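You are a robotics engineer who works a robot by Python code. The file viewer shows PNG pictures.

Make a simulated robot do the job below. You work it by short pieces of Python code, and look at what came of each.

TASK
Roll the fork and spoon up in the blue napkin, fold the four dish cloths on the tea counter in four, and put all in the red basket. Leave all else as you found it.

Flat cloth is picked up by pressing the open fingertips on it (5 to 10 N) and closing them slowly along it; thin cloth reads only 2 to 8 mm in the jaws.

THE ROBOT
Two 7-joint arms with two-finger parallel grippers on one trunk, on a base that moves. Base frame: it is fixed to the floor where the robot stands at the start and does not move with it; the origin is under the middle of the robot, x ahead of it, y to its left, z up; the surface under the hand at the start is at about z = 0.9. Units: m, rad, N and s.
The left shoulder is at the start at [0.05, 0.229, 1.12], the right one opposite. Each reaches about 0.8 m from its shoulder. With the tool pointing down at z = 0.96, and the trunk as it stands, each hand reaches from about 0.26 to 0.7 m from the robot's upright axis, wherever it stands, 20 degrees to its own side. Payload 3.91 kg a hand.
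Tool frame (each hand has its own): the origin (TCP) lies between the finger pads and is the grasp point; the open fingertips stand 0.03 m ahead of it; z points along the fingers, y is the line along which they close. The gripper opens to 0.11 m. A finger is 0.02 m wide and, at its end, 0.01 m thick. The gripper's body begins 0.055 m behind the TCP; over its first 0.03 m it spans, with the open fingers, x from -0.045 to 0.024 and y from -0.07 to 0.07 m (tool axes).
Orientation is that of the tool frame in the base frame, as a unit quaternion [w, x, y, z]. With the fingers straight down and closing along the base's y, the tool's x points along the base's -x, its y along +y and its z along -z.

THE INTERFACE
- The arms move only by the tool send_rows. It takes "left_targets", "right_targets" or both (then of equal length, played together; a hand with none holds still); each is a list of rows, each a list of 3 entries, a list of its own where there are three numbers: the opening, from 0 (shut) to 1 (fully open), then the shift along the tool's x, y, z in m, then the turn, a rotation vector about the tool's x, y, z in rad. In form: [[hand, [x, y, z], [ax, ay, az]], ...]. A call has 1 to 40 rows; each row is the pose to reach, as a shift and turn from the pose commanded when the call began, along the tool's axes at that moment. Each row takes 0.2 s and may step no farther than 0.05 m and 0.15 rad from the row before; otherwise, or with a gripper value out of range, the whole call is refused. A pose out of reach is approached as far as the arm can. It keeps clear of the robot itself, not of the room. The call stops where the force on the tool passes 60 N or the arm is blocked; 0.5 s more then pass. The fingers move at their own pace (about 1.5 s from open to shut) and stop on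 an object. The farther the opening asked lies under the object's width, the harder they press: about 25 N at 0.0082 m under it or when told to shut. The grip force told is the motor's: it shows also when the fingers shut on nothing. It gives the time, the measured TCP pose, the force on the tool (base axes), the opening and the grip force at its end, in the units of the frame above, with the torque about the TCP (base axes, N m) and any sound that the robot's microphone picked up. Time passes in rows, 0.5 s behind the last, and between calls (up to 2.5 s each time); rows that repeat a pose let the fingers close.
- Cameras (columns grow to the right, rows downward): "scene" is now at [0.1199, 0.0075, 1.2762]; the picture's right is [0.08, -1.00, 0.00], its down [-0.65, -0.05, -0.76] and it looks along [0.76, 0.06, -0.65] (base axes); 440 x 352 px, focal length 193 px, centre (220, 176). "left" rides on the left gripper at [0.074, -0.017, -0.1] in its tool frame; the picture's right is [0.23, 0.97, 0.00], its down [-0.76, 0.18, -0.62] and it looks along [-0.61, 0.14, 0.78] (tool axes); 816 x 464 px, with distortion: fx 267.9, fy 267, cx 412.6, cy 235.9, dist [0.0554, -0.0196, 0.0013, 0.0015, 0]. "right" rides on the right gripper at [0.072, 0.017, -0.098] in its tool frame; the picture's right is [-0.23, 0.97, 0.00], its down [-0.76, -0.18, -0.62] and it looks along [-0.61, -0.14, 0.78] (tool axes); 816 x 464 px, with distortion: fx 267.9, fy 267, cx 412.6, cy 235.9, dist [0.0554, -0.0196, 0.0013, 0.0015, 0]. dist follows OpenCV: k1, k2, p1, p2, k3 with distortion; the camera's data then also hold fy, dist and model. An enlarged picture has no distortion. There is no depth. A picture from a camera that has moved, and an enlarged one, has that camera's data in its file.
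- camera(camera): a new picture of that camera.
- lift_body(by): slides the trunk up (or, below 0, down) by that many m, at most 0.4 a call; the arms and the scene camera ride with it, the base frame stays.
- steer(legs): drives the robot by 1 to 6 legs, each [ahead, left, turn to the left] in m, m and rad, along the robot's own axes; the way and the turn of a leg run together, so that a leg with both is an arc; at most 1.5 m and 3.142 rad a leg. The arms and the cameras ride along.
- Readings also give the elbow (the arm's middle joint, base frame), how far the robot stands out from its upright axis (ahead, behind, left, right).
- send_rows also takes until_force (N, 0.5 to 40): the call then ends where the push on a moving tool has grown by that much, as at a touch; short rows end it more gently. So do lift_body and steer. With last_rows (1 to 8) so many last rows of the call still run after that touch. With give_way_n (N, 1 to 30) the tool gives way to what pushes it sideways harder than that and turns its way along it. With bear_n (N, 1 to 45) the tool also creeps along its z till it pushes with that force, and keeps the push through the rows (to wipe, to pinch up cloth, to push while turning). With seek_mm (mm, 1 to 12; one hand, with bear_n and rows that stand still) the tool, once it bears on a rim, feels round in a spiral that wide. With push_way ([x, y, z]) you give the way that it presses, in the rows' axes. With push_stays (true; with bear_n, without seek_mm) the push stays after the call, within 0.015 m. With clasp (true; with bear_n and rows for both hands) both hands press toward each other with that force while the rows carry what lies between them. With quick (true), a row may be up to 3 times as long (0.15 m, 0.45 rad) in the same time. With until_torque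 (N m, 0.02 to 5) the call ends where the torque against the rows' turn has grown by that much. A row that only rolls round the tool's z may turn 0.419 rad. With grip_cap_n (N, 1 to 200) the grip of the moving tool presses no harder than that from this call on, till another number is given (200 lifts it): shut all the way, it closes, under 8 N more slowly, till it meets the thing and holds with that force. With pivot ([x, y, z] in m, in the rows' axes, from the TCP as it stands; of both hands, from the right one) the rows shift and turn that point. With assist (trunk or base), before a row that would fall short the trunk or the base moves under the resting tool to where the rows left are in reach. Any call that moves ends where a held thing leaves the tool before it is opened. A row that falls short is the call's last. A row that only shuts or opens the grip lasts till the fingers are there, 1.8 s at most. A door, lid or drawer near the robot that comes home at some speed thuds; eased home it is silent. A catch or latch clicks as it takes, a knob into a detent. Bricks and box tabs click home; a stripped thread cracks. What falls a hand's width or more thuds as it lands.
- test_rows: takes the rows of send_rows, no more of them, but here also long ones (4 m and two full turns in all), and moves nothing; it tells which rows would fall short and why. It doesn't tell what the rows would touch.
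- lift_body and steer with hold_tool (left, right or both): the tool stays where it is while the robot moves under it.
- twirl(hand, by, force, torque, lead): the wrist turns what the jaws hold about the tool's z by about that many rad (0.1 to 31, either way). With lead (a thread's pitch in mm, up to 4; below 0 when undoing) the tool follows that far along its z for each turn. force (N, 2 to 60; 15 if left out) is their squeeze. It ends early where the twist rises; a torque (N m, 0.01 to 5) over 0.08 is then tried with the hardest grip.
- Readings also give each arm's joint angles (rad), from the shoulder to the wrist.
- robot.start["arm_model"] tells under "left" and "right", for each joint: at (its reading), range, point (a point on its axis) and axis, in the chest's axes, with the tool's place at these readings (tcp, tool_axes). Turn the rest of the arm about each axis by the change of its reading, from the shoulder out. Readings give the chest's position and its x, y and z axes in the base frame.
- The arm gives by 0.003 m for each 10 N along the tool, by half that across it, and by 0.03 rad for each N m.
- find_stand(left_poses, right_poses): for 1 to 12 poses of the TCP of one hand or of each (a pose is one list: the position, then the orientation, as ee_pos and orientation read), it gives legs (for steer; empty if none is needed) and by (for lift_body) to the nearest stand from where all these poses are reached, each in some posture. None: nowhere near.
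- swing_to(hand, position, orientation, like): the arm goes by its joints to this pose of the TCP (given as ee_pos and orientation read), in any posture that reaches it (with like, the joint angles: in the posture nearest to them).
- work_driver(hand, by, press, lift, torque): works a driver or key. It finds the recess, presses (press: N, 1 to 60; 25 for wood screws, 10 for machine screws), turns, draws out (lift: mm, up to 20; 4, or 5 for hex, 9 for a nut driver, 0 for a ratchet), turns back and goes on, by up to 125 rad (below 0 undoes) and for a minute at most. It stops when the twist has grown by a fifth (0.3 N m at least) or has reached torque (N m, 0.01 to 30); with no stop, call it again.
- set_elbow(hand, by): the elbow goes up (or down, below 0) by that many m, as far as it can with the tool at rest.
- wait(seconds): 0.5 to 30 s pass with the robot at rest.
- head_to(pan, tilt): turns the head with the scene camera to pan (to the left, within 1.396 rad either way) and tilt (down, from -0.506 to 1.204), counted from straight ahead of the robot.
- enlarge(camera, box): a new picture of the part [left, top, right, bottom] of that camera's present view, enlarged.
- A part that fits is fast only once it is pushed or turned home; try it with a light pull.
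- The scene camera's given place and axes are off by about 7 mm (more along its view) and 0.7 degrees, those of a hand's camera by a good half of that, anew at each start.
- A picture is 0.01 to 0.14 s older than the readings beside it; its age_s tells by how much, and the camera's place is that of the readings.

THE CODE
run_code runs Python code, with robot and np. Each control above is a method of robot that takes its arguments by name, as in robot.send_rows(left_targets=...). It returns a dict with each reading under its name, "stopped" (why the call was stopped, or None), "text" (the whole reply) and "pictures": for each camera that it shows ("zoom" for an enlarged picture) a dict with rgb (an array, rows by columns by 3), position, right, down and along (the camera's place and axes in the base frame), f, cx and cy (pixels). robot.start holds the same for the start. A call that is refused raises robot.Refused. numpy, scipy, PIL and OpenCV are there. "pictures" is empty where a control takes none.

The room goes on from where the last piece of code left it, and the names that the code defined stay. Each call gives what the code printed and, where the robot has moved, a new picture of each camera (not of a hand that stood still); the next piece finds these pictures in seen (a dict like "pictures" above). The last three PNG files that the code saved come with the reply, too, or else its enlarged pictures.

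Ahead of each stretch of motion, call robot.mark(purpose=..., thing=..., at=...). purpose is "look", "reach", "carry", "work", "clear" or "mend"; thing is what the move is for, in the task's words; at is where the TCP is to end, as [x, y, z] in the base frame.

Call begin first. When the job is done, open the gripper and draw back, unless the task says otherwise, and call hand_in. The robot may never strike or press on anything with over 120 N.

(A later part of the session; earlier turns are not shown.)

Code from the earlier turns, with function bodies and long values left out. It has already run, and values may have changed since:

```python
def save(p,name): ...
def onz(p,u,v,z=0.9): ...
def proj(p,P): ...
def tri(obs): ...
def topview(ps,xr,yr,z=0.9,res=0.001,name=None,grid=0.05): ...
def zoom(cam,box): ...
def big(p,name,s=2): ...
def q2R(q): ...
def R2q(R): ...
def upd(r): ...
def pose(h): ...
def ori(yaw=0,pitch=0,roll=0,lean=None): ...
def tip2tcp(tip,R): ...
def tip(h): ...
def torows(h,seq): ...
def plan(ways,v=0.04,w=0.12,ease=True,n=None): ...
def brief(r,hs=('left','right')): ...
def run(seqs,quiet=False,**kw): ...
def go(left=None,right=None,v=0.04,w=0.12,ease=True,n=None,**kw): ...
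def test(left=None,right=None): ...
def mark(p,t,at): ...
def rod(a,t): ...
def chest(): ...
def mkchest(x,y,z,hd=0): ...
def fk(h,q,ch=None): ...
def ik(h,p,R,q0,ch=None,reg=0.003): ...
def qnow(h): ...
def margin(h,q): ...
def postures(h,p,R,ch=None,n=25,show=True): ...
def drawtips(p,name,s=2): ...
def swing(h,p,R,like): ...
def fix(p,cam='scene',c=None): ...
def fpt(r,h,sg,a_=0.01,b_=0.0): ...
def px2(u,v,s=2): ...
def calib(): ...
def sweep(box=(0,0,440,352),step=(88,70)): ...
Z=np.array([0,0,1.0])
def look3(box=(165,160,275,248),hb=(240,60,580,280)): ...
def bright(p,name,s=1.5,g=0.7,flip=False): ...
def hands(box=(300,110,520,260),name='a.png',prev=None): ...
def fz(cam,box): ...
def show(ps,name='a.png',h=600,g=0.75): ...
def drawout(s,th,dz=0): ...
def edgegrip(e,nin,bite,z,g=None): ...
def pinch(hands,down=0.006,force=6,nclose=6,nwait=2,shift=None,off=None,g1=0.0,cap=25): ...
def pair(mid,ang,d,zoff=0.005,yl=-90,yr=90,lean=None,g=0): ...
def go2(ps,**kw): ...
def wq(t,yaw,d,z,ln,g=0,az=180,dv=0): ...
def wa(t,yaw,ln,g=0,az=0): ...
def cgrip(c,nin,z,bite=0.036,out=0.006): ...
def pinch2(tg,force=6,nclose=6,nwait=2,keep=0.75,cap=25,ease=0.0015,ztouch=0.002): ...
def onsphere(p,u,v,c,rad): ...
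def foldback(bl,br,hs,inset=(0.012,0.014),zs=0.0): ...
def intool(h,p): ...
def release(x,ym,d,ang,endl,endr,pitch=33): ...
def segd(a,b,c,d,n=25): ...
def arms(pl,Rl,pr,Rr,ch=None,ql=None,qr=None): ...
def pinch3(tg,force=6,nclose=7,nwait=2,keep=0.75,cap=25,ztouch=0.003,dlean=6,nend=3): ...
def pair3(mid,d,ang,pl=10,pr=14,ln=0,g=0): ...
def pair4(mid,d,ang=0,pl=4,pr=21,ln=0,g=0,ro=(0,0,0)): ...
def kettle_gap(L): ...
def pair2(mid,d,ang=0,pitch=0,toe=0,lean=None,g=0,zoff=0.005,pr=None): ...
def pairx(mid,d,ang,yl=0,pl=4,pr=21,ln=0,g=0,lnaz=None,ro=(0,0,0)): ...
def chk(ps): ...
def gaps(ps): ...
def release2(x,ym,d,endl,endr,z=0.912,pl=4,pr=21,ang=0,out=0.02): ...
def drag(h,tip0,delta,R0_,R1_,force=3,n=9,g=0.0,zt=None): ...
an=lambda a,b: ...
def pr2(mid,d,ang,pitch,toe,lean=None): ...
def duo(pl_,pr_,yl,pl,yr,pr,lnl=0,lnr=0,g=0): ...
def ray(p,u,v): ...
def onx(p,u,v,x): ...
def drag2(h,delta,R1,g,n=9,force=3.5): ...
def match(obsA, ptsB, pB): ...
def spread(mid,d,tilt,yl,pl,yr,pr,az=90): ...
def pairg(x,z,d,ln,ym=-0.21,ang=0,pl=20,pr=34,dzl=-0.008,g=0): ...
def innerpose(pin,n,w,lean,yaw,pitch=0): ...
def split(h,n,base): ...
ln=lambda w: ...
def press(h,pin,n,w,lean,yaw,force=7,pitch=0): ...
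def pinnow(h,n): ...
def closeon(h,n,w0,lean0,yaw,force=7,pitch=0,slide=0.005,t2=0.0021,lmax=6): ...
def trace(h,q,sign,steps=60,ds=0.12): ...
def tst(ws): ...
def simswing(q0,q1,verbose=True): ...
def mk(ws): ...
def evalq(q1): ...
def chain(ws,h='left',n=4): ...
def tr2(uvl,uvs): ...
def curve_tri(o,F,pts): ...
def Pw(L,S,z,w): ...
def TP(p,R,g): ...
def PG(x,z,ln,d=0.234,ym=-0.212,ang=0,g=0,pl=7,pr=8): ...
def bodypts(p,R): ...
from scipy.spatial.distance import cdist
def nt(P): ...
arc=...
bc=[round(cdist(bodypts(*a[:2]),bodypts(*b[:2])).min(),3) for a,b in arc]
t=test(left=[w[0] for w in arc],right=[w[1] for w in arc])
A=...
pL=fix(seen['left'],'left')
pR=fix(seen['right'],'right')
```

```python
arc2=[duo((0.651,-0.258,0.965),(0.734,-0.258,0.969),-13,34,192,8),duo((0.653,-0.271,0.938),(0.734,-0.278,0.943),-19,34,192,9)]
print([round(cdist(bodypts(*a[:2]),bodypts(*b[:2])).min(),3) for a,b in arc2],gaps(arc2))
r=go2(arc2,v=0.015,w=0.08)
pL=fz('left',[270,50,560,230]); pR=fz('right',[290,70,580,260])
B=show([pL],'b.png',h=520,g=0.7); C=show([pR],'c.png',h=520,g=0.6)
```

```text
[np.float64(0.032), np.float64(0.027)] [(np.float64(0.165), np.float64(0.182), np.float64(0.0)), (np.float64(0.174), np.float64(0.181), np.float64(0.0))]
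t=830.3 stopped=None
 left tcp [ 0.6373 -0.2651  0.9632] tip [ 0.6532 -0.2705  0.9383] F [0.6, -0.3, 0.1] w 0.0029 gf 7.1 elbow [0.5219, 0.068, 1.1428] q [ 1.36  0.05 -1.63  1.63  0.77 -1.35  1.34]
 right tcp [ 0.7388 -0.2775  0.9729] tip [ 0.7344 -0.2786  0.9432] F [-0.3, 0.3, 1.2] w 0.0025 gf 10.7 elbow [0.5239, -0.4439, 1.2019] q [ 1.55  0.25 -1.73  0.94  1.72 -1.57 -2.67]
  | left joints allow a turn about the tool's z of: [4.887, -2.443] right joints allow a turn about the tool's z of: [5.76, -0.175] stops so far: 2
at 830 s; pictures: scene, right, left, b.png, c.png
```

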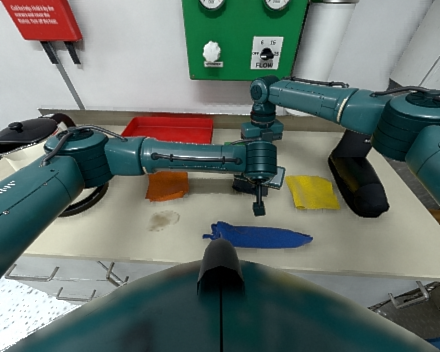

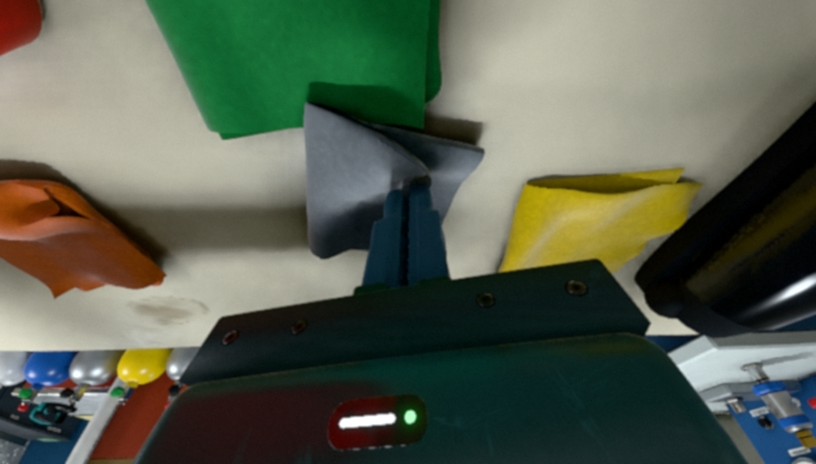

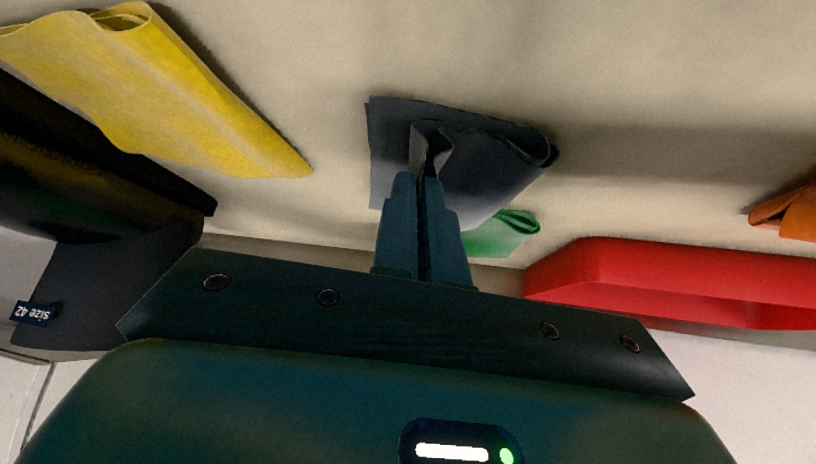

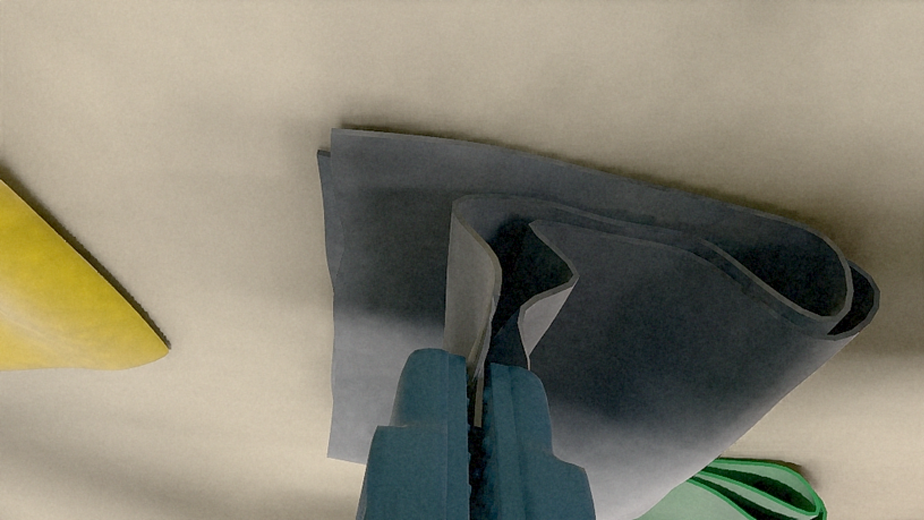

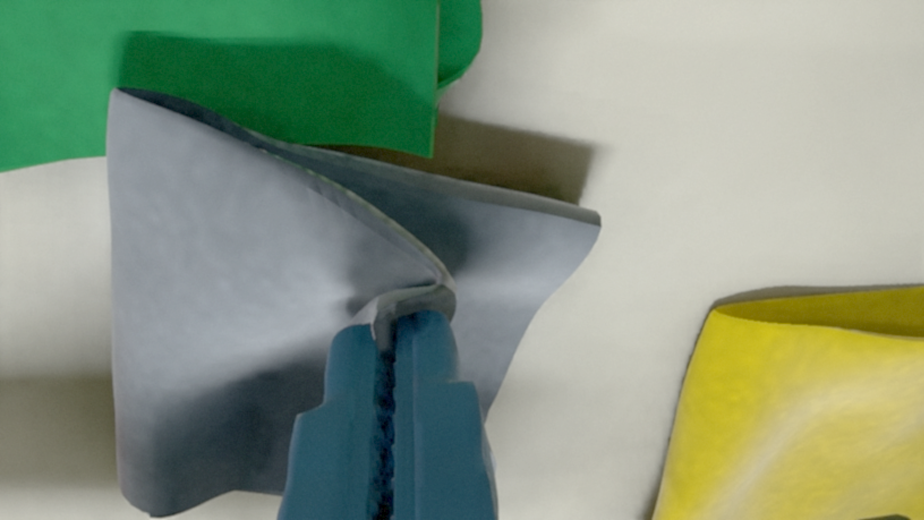

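```python
NRt=onz(*B(331,128),0.897); NRb=onz(*B(317,151),0.894); FRx,e=tri([B(328,457),C(601,222)])
print('NR',np.round(NRt,4),np.round(NRb,4),'FR',np.round(FRx,4),e)
Fn,e=tri([B(860,325),C(140,512)]); print('fold near',np.round(Fn,4),e, np.round(onz(*B(879,295),0.903),4))
for z in (0.91,0.92,0.93): print('fold far',np.round(onz(*C(113,90),z),4))
p1=fz('scene',[215,140,300,215]); A=show([p1],'a.png',h=600,g=0.6)
for uv in ((455,205),(492,265),(532,222),(577,277),(700,250)): print(uv,np.round(onz(*B(*uv),0.905),4),np.round(onx(*B(*uv),0.632),4))
```

```text
NR [ 0.6276 -0.2964  0.897 ] [ 0.6359 -0.3023  0.894 ] FR [ 0.744  -0.3279  0.9109] [np.float64(0.0026377870386545717), np.float64(0.002637787038654482)]
fold near [ 0.6571 -0.2     0.915 ] [np.float64(0.0016548286279279636), np.float64(0.001654828627927931)] [ 0.6657 -0.1919  0.903 ]
fold far [ 0.7754 -0.2276  0.91  ]
fold far [ 0.779  -0.2309  0.92  ]
fold far [ 0.7825 -0.2343  0.93  ]
(455, 205) [ 0.6379 -0.2742  0.905 ] [ 0.632  -0.2726  0.9101]
(492, 265) [ 0.6552 -0.269   0.905 ] [ 0.632  -0.2647  0.9225]
(532, 222) [ 0.6424 -0.2602  0.905 ] [ 0.632  -0.2588  0.9137]
(577, 277) [ 0.6587 -0.2518  0.905 ] [ 0.632  -0.2503  0.9246]
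(700, 250) [ 0.6499 -0.2288  0.905 ] [ 0.632  -0.2309  0.9191]
at 830 s; pictures: a.png
```

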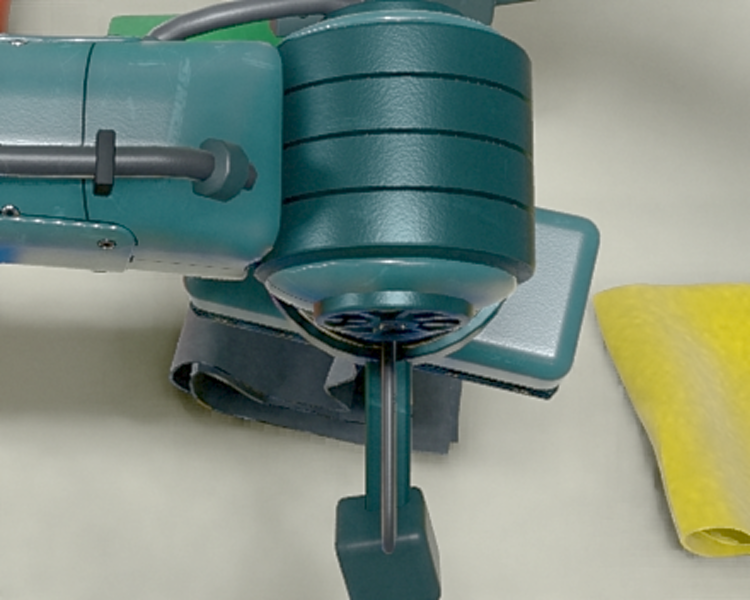

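```python
arc3=[duo((0.659,-0.245,0.966),(0.740,-0.254,0.964),-17,36,186,5),duo((0.666,-0.210,0.977),(0.746,-0.221,0.973),-14,37,178,2),duo((0.671,-0.176,0.976),(0.750,-0.188,0.971),-12,38,172,0)]
bc=[round(cdist(bodypts(*a[:2]),bodypts(*b[:2])).min(),3) for a,b in arc3]; print(bc,gaps(arc3))
t=test(left=[w[0] for w in arc3],right=[w[1] for w in arc3])
if 'every row' in t['text'] and min(bc)>0.014:
    mark('mend','grey dish cloth',arc3[-1][0][0])
    r=go2(arc3,v=0.018,w=0.08)
    pL=fz('left',[230,30,560,230]); pR=fz('right',[290,50,620,260])
    B=show([pL],'b.png',h=520,g=0.7); C=show([pR],'c.png',h=520,g=0.6)
```

```text
[np.float64(0.033), np.float64(0.04), np.float64(0.047)] [(np.float64(0.176), np.float64(0.165), np.float64(0.0)), (np.float64(0.175), np.float64(0.146), np.float64(0.0)), (np.float64(0.173), np.float64(0.131), np.float64(0.0))]
every row is in reach
t=832.2 stopped=None
 left tcp [ 0.6535 -0.1721  0.9986] tip [ 0.6716 -0.176   0.975 ] F [0.4, -0.4, 0.1] w 0.0029 gf 5.9 elbow [0.516, 0.1519, 1.163] q [ 1.42  0.33 -1.61  1.88  0.75 -1.4   1.42]
 right tcp [ 0.7496 -0.1876  1.0012] tip [ 0.7494 -0.1876  0.9712] F [-0.3, 0.4, 0.8] w 0.0025 gf 10.8 elbow [0.5301, -0.3887, 1.2182] q [ 1.61  0.07 -1.73  0.89  1.7  -1.48 -2.2 ]
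  | left joints allow a turn about the tool's z of: [5.236, -2.618] right joints allow a turn about the tool's z of: [5.236, -0.698] stops so far: 2
at 832 s; pictures: scene, right, left, b.png, c.png
```

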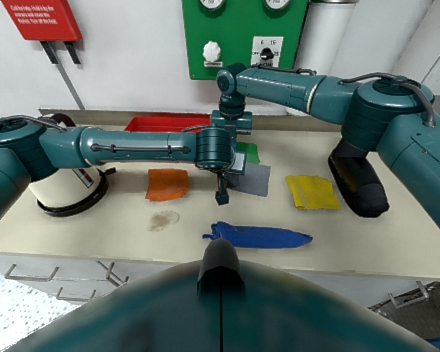

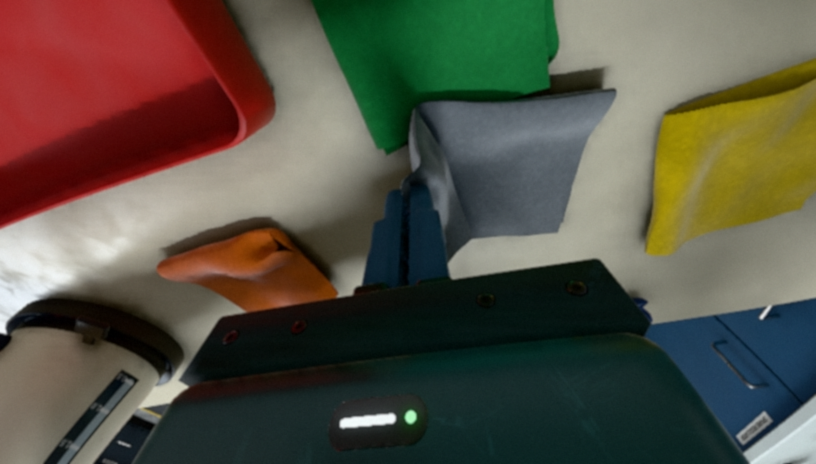

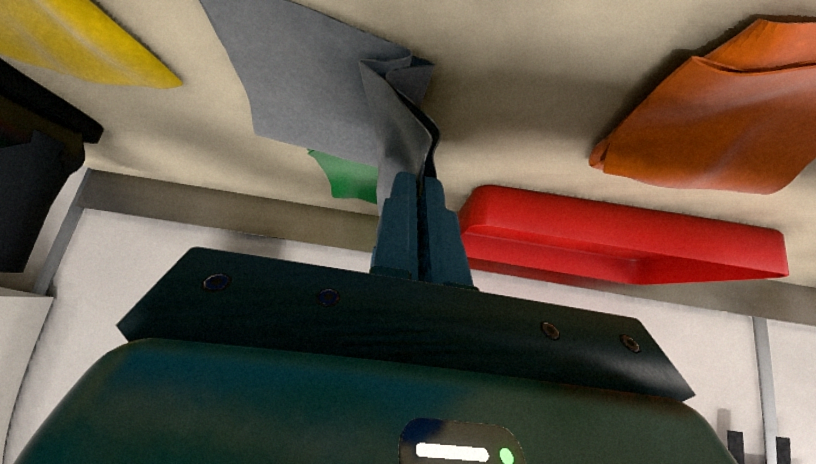

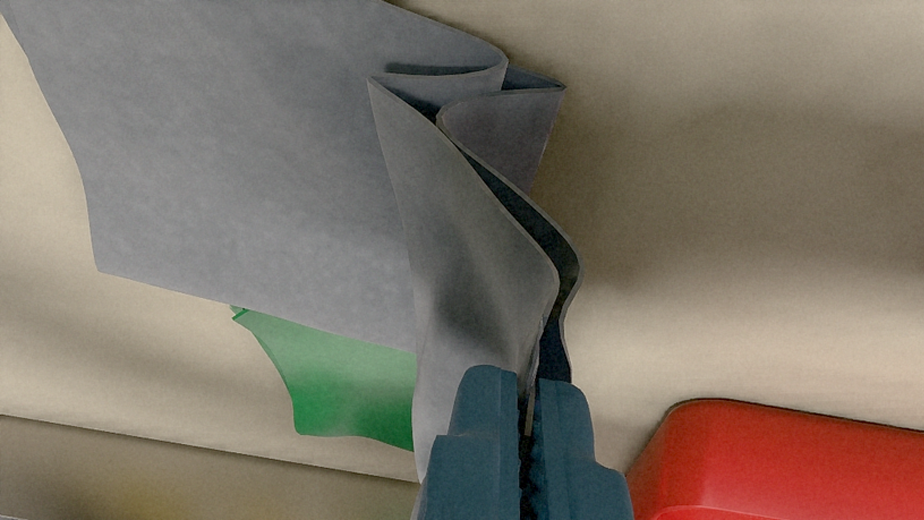

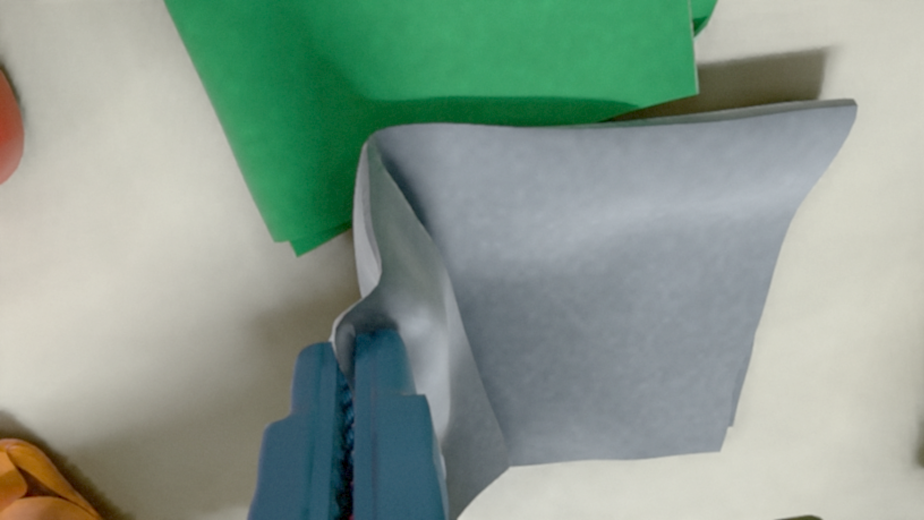

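```python
print('NR',np.round(onz(*C(721,450),0.902),4),np.round(onz(*C(733,425),0.90),4))
print('FR',tri([B(97,271),C(857,105)]))
for z in (0.91,0.92): print('bend far',np.round(onz(*C(368,140),z),4))
print('near kink1',np.round(onz(*B(505,55),0.90),4),np.round(onz(*B(566,87),0.897),4),'kink2',np.round(onz(*B(369,78),0.915),4),tri([B(369,78),C(510,466)]))
```

```text
NR [ 0.6335 -0.2881  0.902 ] [ 0.642  -0.2933  0.9   ]
FR (array([ 0.74187006, -0.32672894,  0.90874658]), [np.float64(0.0037039861940575325), np.float64(0.0037039861940573035)])
bend far [ 0.7802 -0.2034  0.91  ]
bend far [ 0.7823 -0.204   0.92  ]
near kink1 [ 0.6549 -0.1882  0.9   ] [ 0.6644 -0.1751  0.897 ] kink2 [ 0.649  -0.2136  0.915 ] (array([ 0.65722759, -0.21530573,  0.90674449]), [np.float64(0.001698922677985643), np.float64(0.0016989226779856594)])
at 832 s; pictures: none, as the robot has not moved
```

```python
arc4=[duo((0.675,-0.164,0.999),(0.751,-0.188,0.977),-12,38,173,0),duo((0.665,-0.213,0.986),(0.745,-0.233,0.970),-15,37,183,3),duo((0.657,-0.254,0.953),(0.738,-0.271,0.946),-20,36,191,8),duo((0.655,-0.267,0.936),(0.735,-0.281,0.935),-22,35,193,9)]
bc=[round(cdist(bodypts(*a[:2]),bodypts(*b[:2])).min(),3) for a,b in arc4]; print(bc,gaps(arc4))
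t=test(left=[w[0] for w in arc4],right=[w[1] for w in arc4])
if 'every row' in t['text'] and min(bc)>0.014:
    mark('work','grey dish cloth',arc4[-1][0][0])
    r=go2(arc4,v=0.016,w=0.08)
    pL=fz('left',[270,50,600,230]); pR=fz('right',[260,70,590,280])
    B=show([pL],'b.png',h=520,g=0.7); C=show([pR],'c.png',h=520,g=0.6)
```

```text
[np.float64(0.046), np.float64(0.039), np.float64(0.033), np.float64(0.027)] [(np.float64(0.169), np.float64(0.132), np.float64(0.0)), (np.float64(0.176), np.float64(0.15), np.float64(0.0)), (np.float64(0.18), np.float64(0.166), np.float64(0.0)), (np.float64(0.18), np.float64(0.173), np.float64(0.0))]
every row is in reach
t=835.0 stopped=None
 left tcp [ 0.6389 -0.2605  0.961 ] tip [ 0.655  -0.2669  0.9365] F [0.5, -0.2, 0.2] w 0.0029 gf 6.7 elbow [0.522, 0.079, 1.143] q [ 1.36  0.09 -1.65  1.66  0.76 -1.3   1.32]
 right tcp [ 0.7399 -0.2801  0.9642] tip [ 0.7353 -0.2812  0.9346] F [-0.7, 0.4, 0.9] w 0.0025 gf 10.0 elbow [0.5238, -0.442, 1.197] q [ 1.54  0.24 -1.74  0.92  1.72 -1.56 -2.7 ]
  | left joints allow a turn about the tool's z of: [4.538, -2.618] right joints allow a turn about the tool's z of: [5.76, -0.175] stops so far: 2
at 835 s; pictures: scene, right, left, b.png, c.png
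```

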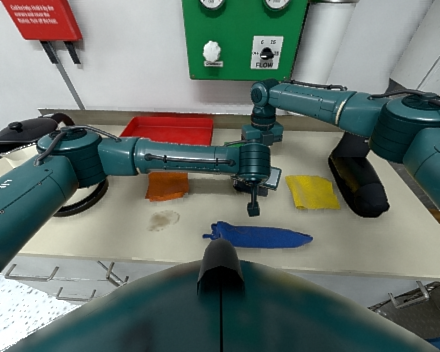

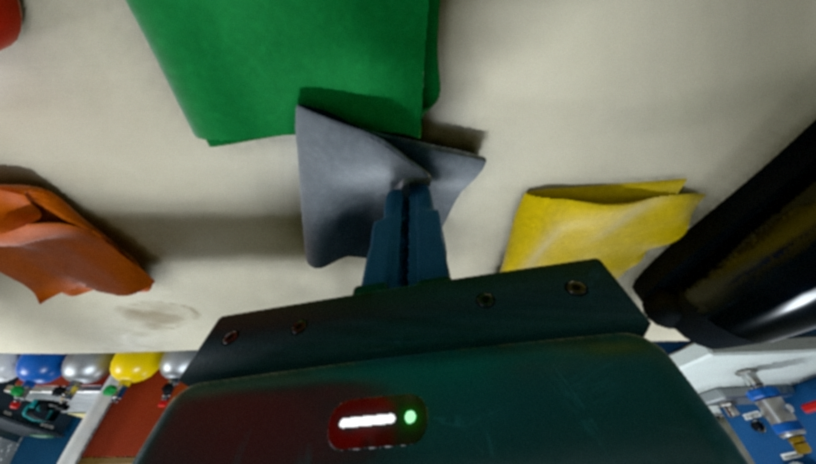

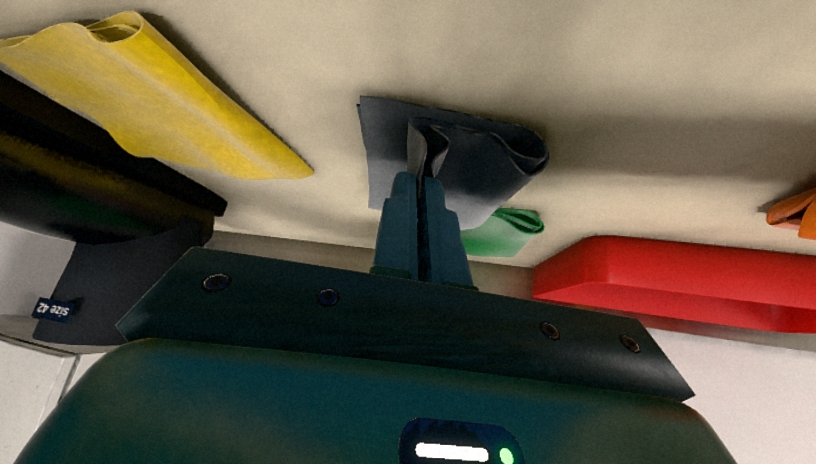

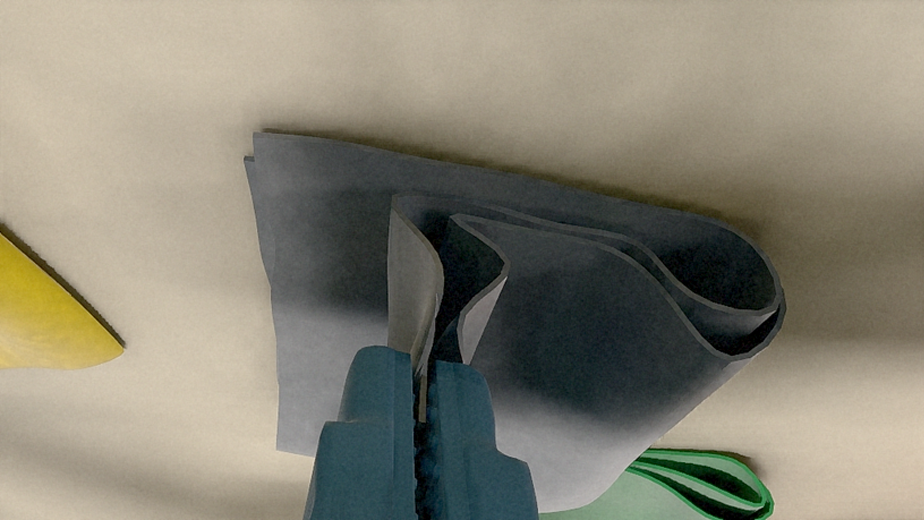

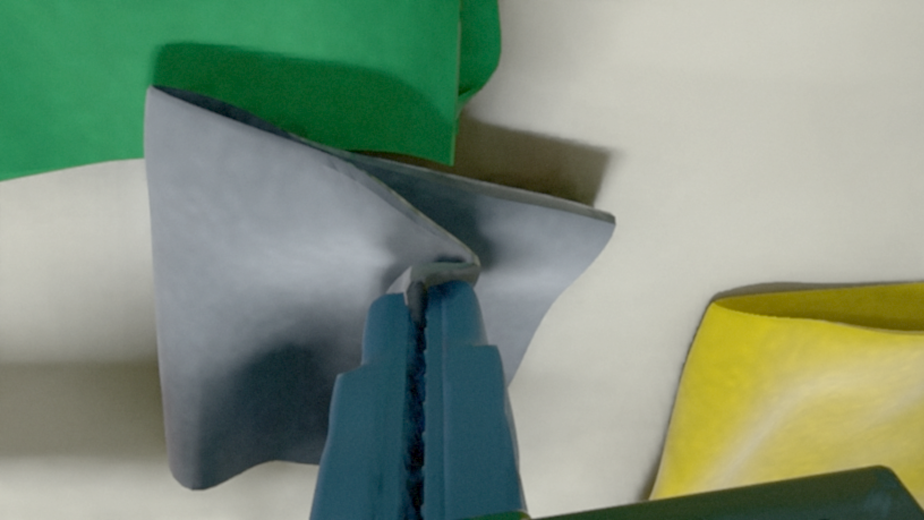

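```python
NRt=onz(*B(254,133),0.897); NRb=onz(*B(245,157),0.894); FRx,e=tri([B(277,450),C(615,221)])
print('NR',np.round(NRt,4),np.round(NRb,4),'FR',np.round(FRx,4),e)
print('fold near',tri([B(760,352),C(185,487)]), np.round(onz(*B(785,310),0.906),4))
for z in (0.91,0.92,0.93): print('fold far',np.round(onz(*C(152,88),z),4))
for z in (0.91,0.92): print('L kink far',np.round(onz(*C(479,262),z),4))
print('near kink',np.round(onz(*B(392,197),0.902),4),np.round(onz(*B(452,216),0.904),4))
```

```text
NR [ 0.6268 -0.2964  0.897 ] [ 0.6356 -0.3024  0.894 ] FR [ 0.7446 -0.3292  0.9101] [np.float64(0.002833435472303089), np.float64(0.0028334354723031922)]
fold near (array([ 0.66047587, -0.20365367,  0.91944384]), [np.float64(0.001713403668370327), np.float64(0.0017134036683703704)]) [ 0.6682 -0.1957  0.906 ]
fold far [ 0.7776 -0.2283  0.91  ]
fold far [ 0.7813 -0.232   0.92  ]
fold far [ 0.7851 -0.2356  0.93  ]
L kink far [ 0.7354 -0.2948  0.91  ]
L kink far [ 0.7422 -0.2936  0.92  ]
near kink [ 0.6382 -0.2719  0.902 ] [ 0.6413 -0.2606  0.904 ]
at 835 s; pictures: none, as the robot has not moved
```

```python
back=[duo((0.663,-0.225,0.978),(0.744,-0.238,0.968),-17,37,185,4),duo((0.676,-0.155,0.996),(0.751,-0.181,0.974),-14,38,174,0)]
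fwd=[duo((0.671,-0.190,0.960),(0.749,-0.210,0.953),-22,38,182,3,9,9),duo((0.663,-0.226,0.930),(0.745,-0.246,0.931),-30,38,190,7,18,18),duo((0.658,-0.256,0.917),(0.741,-0.272,0.921),-34,38,195,9,22,22)]
al=back+fwd
bc=[round(cdist(bodypts(*a[:2]),bodypts(*b[:2])).min(),3) for a,b in al]; print(bc,gaps(al))
print([ (round(bodypts(*a[:2])[:,2].min(),3),np.round(a[0]+a[1].apply([0.074,-0.017,-0.1]),3)) for a,b in al])
print([ np.round(b[0]+b[1].apply([0.072,0.017,-0.1]),3) for a,b in al])
t=test(left=[w[0] for w in al],right=[w[1] for w in al])
```

```text
[np.float64(0.036), np.float64(0.042), np.float64(0.033), np.float64(0.026), np.float64(0.021)] [(np.float64(0.176), np.float64(0.152), np.float64(0.0)), (np.float64(0.172), np.float64(0.128), np.float64(0.0)), (np.float64(0.19), np.float64(0.144), np.float64(0.0)), (np.float64(0.199), np.float64(0.176), np.float64(0.0)), (np.float64(0.193), np.float64(0.205), np.float64(0.0))]
[(np.float64(1.031), array([ 0.527, -0.201,  1.037])), (np.float64(1.048), array([ 0.538, -0.138,  1.053])), (np.float64(1.006), array([ 0.536, -0.163,  1.022])), (np.float64(0.972), array([ 0.535, -0.192,  1.001])), (np.float64(0.959), array([ 0.534, -0.219,  0.993]))]
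[array([ 0.826, -0.248,  1.093]), array([ 0.821, -0.205,  1.104]), array([ 0.828, -0.244,  1.075]), array([ 0.834, -0.285,  1.045]), array([ 0.834, -0.309,  1.032])]
every row is in reach
at 835 s; pictures: scene
```

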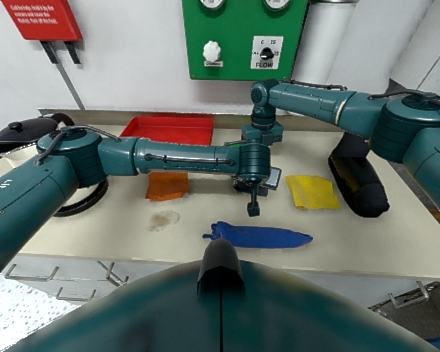

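```python
mark('mend','grey dish cloth',fwd[-1][0][0])
r=go2(back+fwd[:2],v=0.017,w=0.09)
pL=fz('left',[270,50,660,260]); pR=fz('right',[220,70,590,300])
B=show([pL],'b.png',h=520,g=0.7); C=show([pR],'c.png',h=520,g=0.6)
```

```text
t=838.5 stopped=None
 left tcp [ 0.6477 -0.2243  0.9554] tip [ 0.6635 -0.2258  0.9299] F [0.5, -0.3, 0.2] w 0.0030 gf 6.3 elbow [0.526, 0.081, 1.1637] q [ 1.44  0.1  -1.72  1.64  0.86 -1.39  1.04]
 right tcp [ 0.748  -0.2546  0.9595] tip [ 0.7445 -0.2459  0.931 ] F [-1.8, 0.2, 0.4] w 0.0025 gf 10.5 elbow [0.517, -0.468, 1.1719] q [ 1.45  0.33 -1.57  0.95  1.81 -1.4  -2.75]
  | left joints allow a turn about the tool's z of: [4.363, -2.793] right joints allow a turn about the tool's z of: [5.934, -0.175] stops so far: 2
at 838 s; pictures: scene, right, left, b.png, c.png
```

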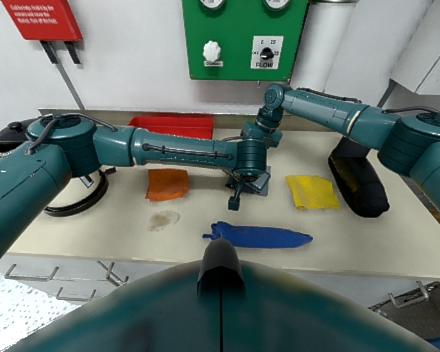

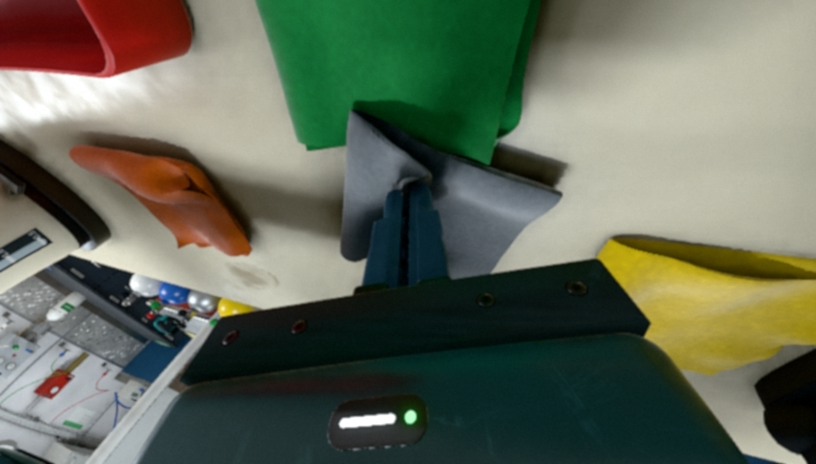

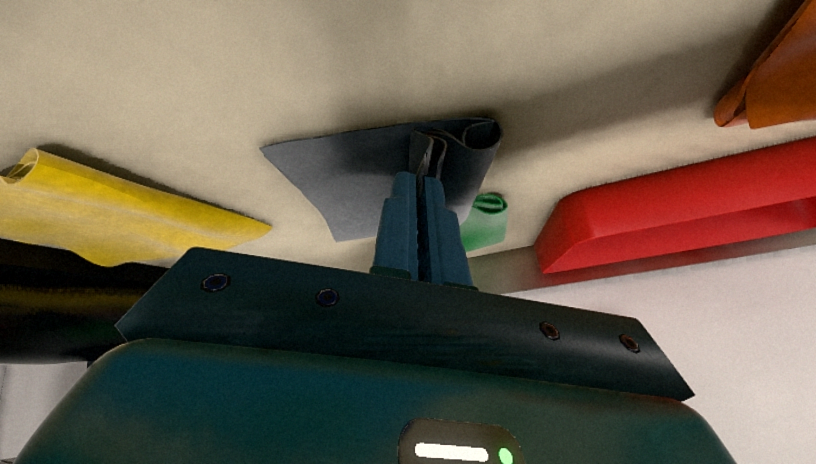

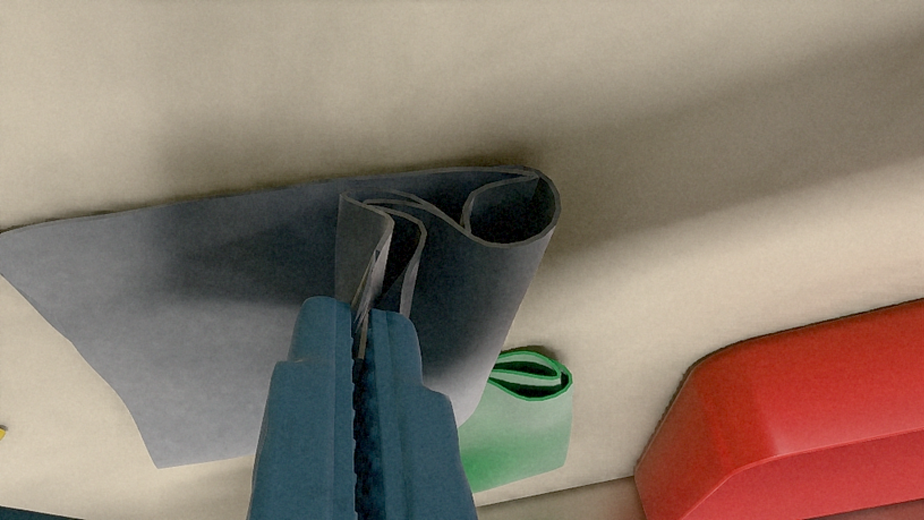

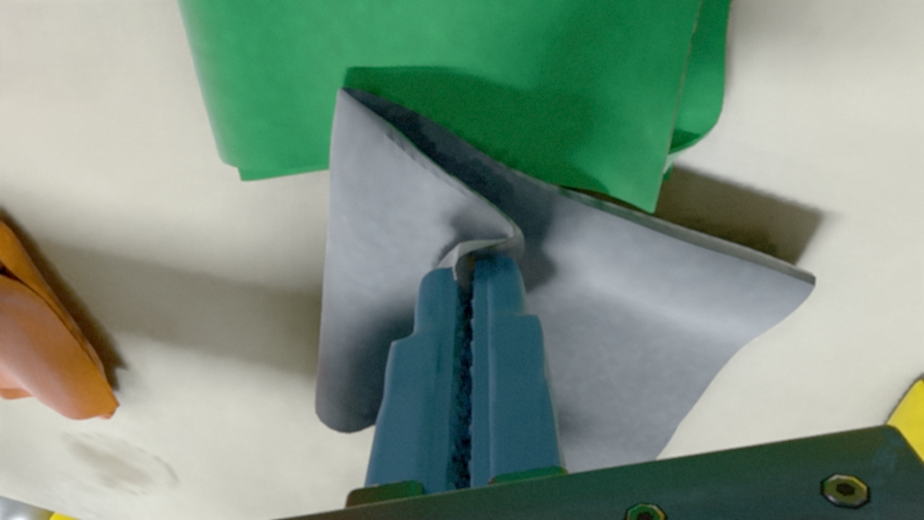

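```python
pLr=fix(seen['left'],'left')
print('NR',np.round(onz(pLr,261,148,0.897),4),'FR',tri([B(157,467),C(814,283)]))
print('fold near',tri([B(545,235),C(335,430)]), np.round(onz(*B(560,205),0.905),4))
for z in (0.91,0.92,0.93): print('fold far',np.round(onz(*C(342,89),z),4))
for z in (0.91,0.92): print('L kink far',np.round(onz(*C(522,240),z),4))
print('near kink',np.round(onz(*B(342,194),0.902),4),np.round(onz(*B(365,205),0.904),4))
```

```text
NR [ 0.627  -0.2965  0.897 ] FR (array([ 0.74275691, -0.32709227,  0.90912299]), [np.float64(0.004114584202304122), np.float64(0.004114584202303836)])
fold near (array([ 0.66250491, -0.1808129 ,  0.91823883]), [np.float64(0.002177315457730789), np.float64(0.002177315457730801)]) [ 0.6747 -0.1725  0.905 ]
fold far [ 0.7839 -0.2104  0.91  ]
fold far [ 0.7877 -0.2161  0.92  ]
fold far [ 0.7915 -0.2218  0.93  ]
L kink far [ 0.7487 -0.2533  0.91  ]
L kink far [ 0.7552 -0.2557  0.92  ]
near kink [ 0.6487 -0.2176  0.902 ] [ 0.6522 -0.2137  0.904 ]
at 838 s; pictures: none, as the robot has not moved
```

```python
fin=duo((0.661,-0.267,0.913),(0.743,-0.277,0.918),-34,38,195,9,22,22)
r=go2([duo((0.662,-0.250,0.919),(0.744,-0.263,0.923),-33,38,194,8,21,21),fin],v=0.011,w=0.07,quiet=True)
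print(r['stopped'],r['left_ft_force'],r['right_ft_force'],tip('left'),tip('right'))
pL=fz('left',[270,50,660,260]); pR=fz('right',[220,70,590,300])
B=show([pL],'b.png',h=480,g=0.7); C=show([pR],'c.png',h=480,g=0.6)
```

```text
None [0.5, -0.1, 0.4] [-1.9, 0.4, 0.4] [ 0.6610108  -0.26687181  0.91290751] [ 0.74348303 -0.27691026  0.91849142]
at 840 s; pictures: scene, right, left, b.png, c.png
```

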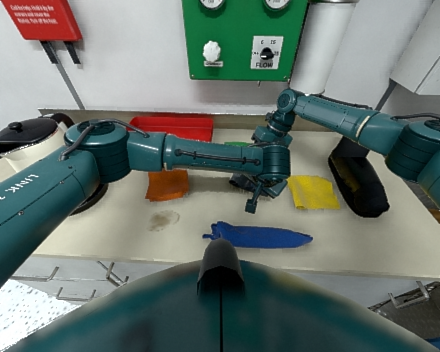

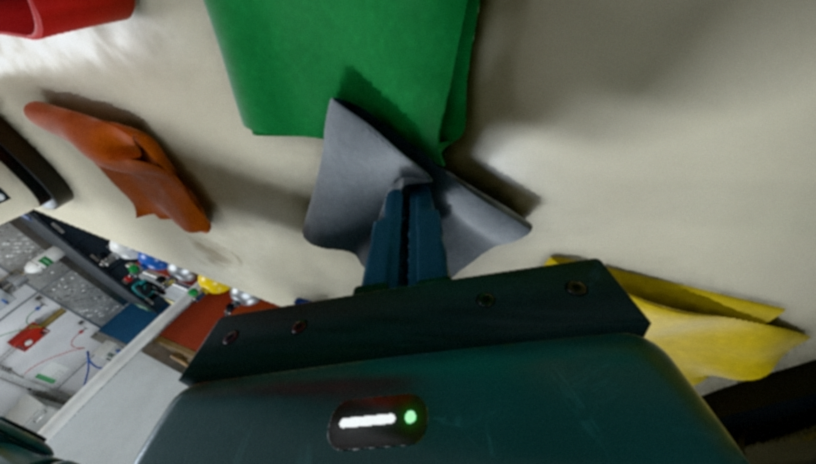

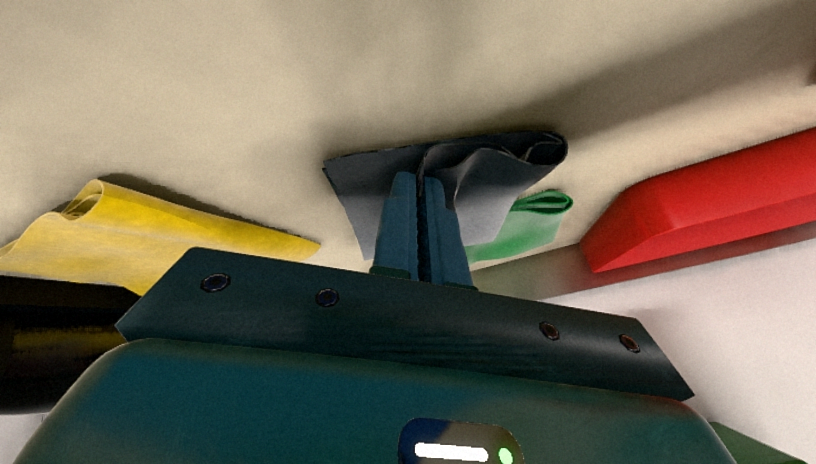

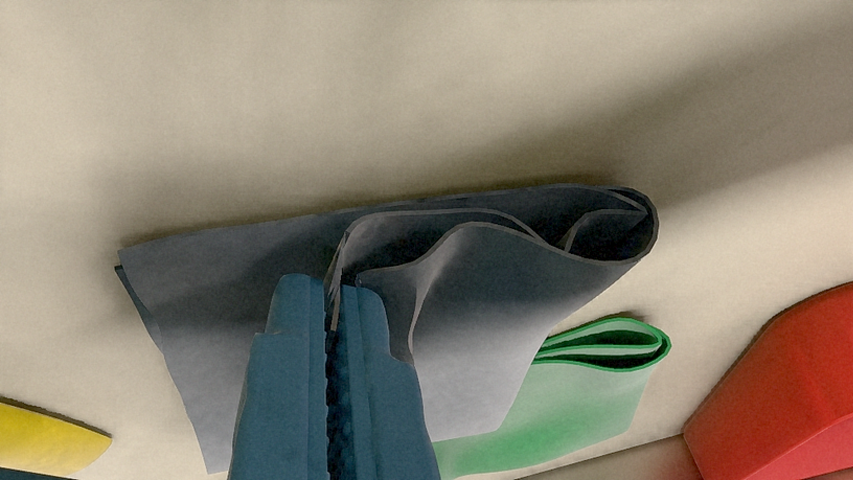

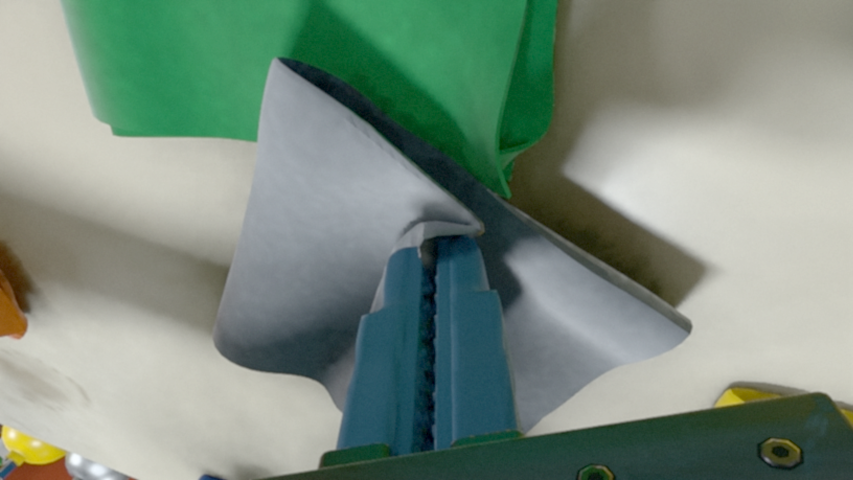

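```python
m_=np.array([0.28,0.96,0]); tl=np.array([0.661,-0.267,0.913]); tr=np.array([0.743,-0.277,0.918])
b=duo(tl,tr,-34,38,195,9,22,22,g=0.12)
c_=duo(tl-0.018*m_+0.001*Z,tr-0.022*m_+0.002*Z,-34,38,195,9,21,22,g=0.15)
e_=duo(tl-0.028*m_+0.028*Z+np.array([-0.006,0,0]),tr-0.034*m_+0.03*Z,-32,37,192,9,15,18,g=0.22)
f_=duo((0.635,-0.25,0.985),(0.725,-0.345,0.99),-22,32,175,6,5,10,g=0.3)
g_=duo((0.64,-0.10,1.01),(0.66,-0.40,1.03),-10,15,140,0,0,0,g=0.35)
al=[b,c_,e_,f_,g_]; bc=[round(cdist(bodypts(*a[:2]),bodypts(*b2[:2])).min(),3) for a,b2 in al]; print(bc,gaps(al))
t=test(left=[w[0] for w in al],right=[w[1] for w in al])
if 'every row' in t['text'] and min(bc)>0.014:
    mark('clear','grey dish cloth',g_[0][0])
    seq=plan({'left':[w[0] for w in al[1:]],'right':[w[1] for w in al[1:]]},v=[0.008,0.018,0.03,0.04],w=0.13)
    for i,h in enumerate(('left','right')):
        seq[h]=[b[i],b[i]]+[(p,R,max(g,0.12)) for p,R,g in seq[h][1:]]
    r=run(seq)
    p1=fz('scene',[205,130,305,210]); A=show([p1],'a.png',h=700,g=0.7)
```

```text
[np.float64(0.018), np.float64(0.02), np.float64(0.03), np.float64(0.075), np.float64(0.147)] [(np.float64(0.186), np.float64(0.214), np.float64(0.0)), (np.float64(0.191), np.float64(0.226), np.float64(0.0)), (np.float64(0.198), np.float64(0.221), np.float64(0.0)), (np.float64(0.239), np.float64(0.18), np.float64(0.0)), (np.float64(0.315), np.float64(0.128), np.float64(0.0))]
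every row is in reach
t=843.4 stopped=None
 left tcp [ 0.6321 -0.0992  1.0384] tip [ 0.6398 -0.1007  1.0094] F [0.2, -0.2, 0.0] w 0.0366 gf 0.1 elbow [0.5019, 0.1971, 1.1822] q [ 1.46  0.48 -1.4   1.86  1.26 -1.6   1.16]
 right tcp [ 0.6596 -0.4003  1.0595] tip [ 0.6597 -0.4003  1.0295] F [0.2, 0.3, 1.0] w 0.0363 gf 0.0 elbow [0.4372, -0.6039, 1.2488] q [ 1.76  0.84 -1.71  1.66  1.7  -1.56 -1.64]
  | left joints allow a turn about the tool's z of: [4.189, -1.92] right joints allow a turn about the tool's z of: [4.712, -1.222] stops so far: 2
at 843 s; pictures: scene, right, left, a.png
```

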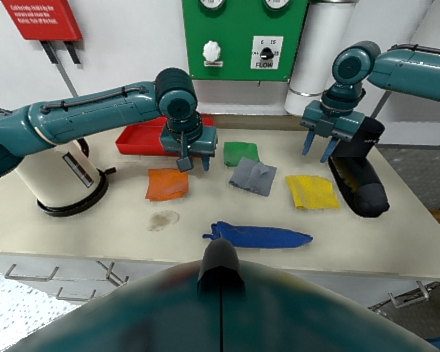

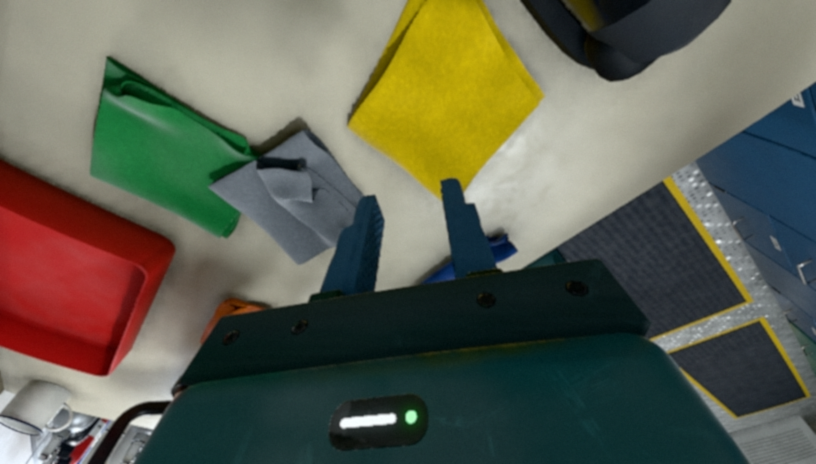

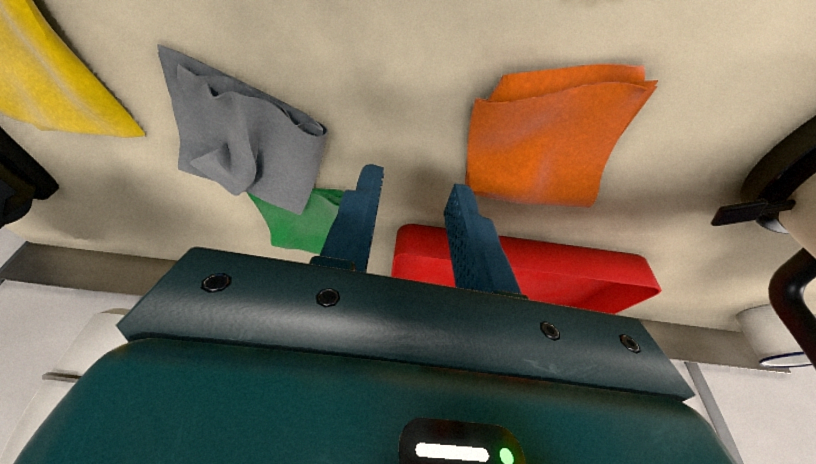

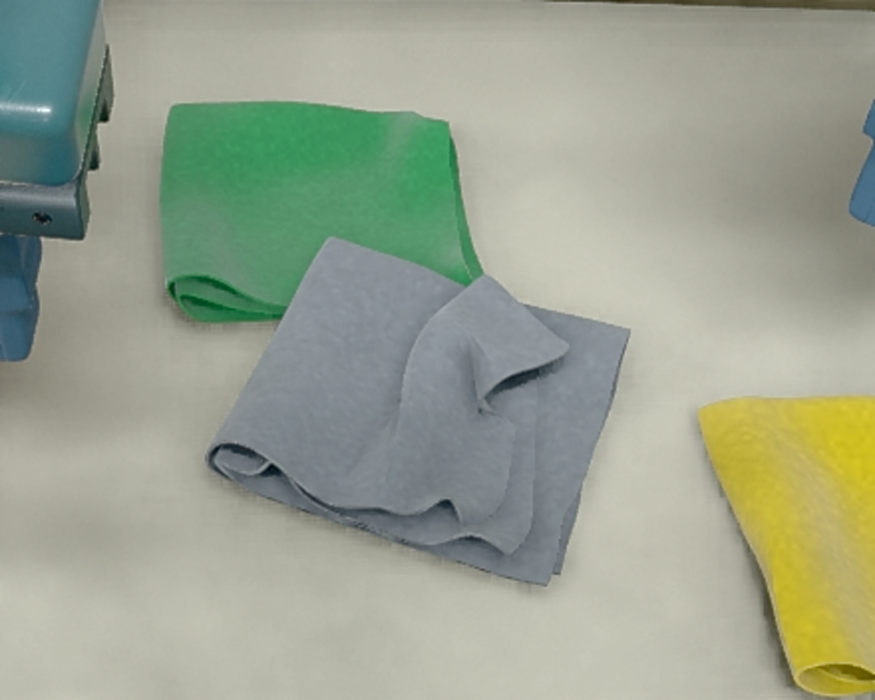

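```python
pL=fz('left',[140,30,350,225]); pR=fz('right',[190,105,380,275])
B=show([pL],'b.png',h=800,g=0.7); C=show([pR],'c.png',h=800,g=0.6)
```

```text
at 843 s; pictures: b.png, c.png
```

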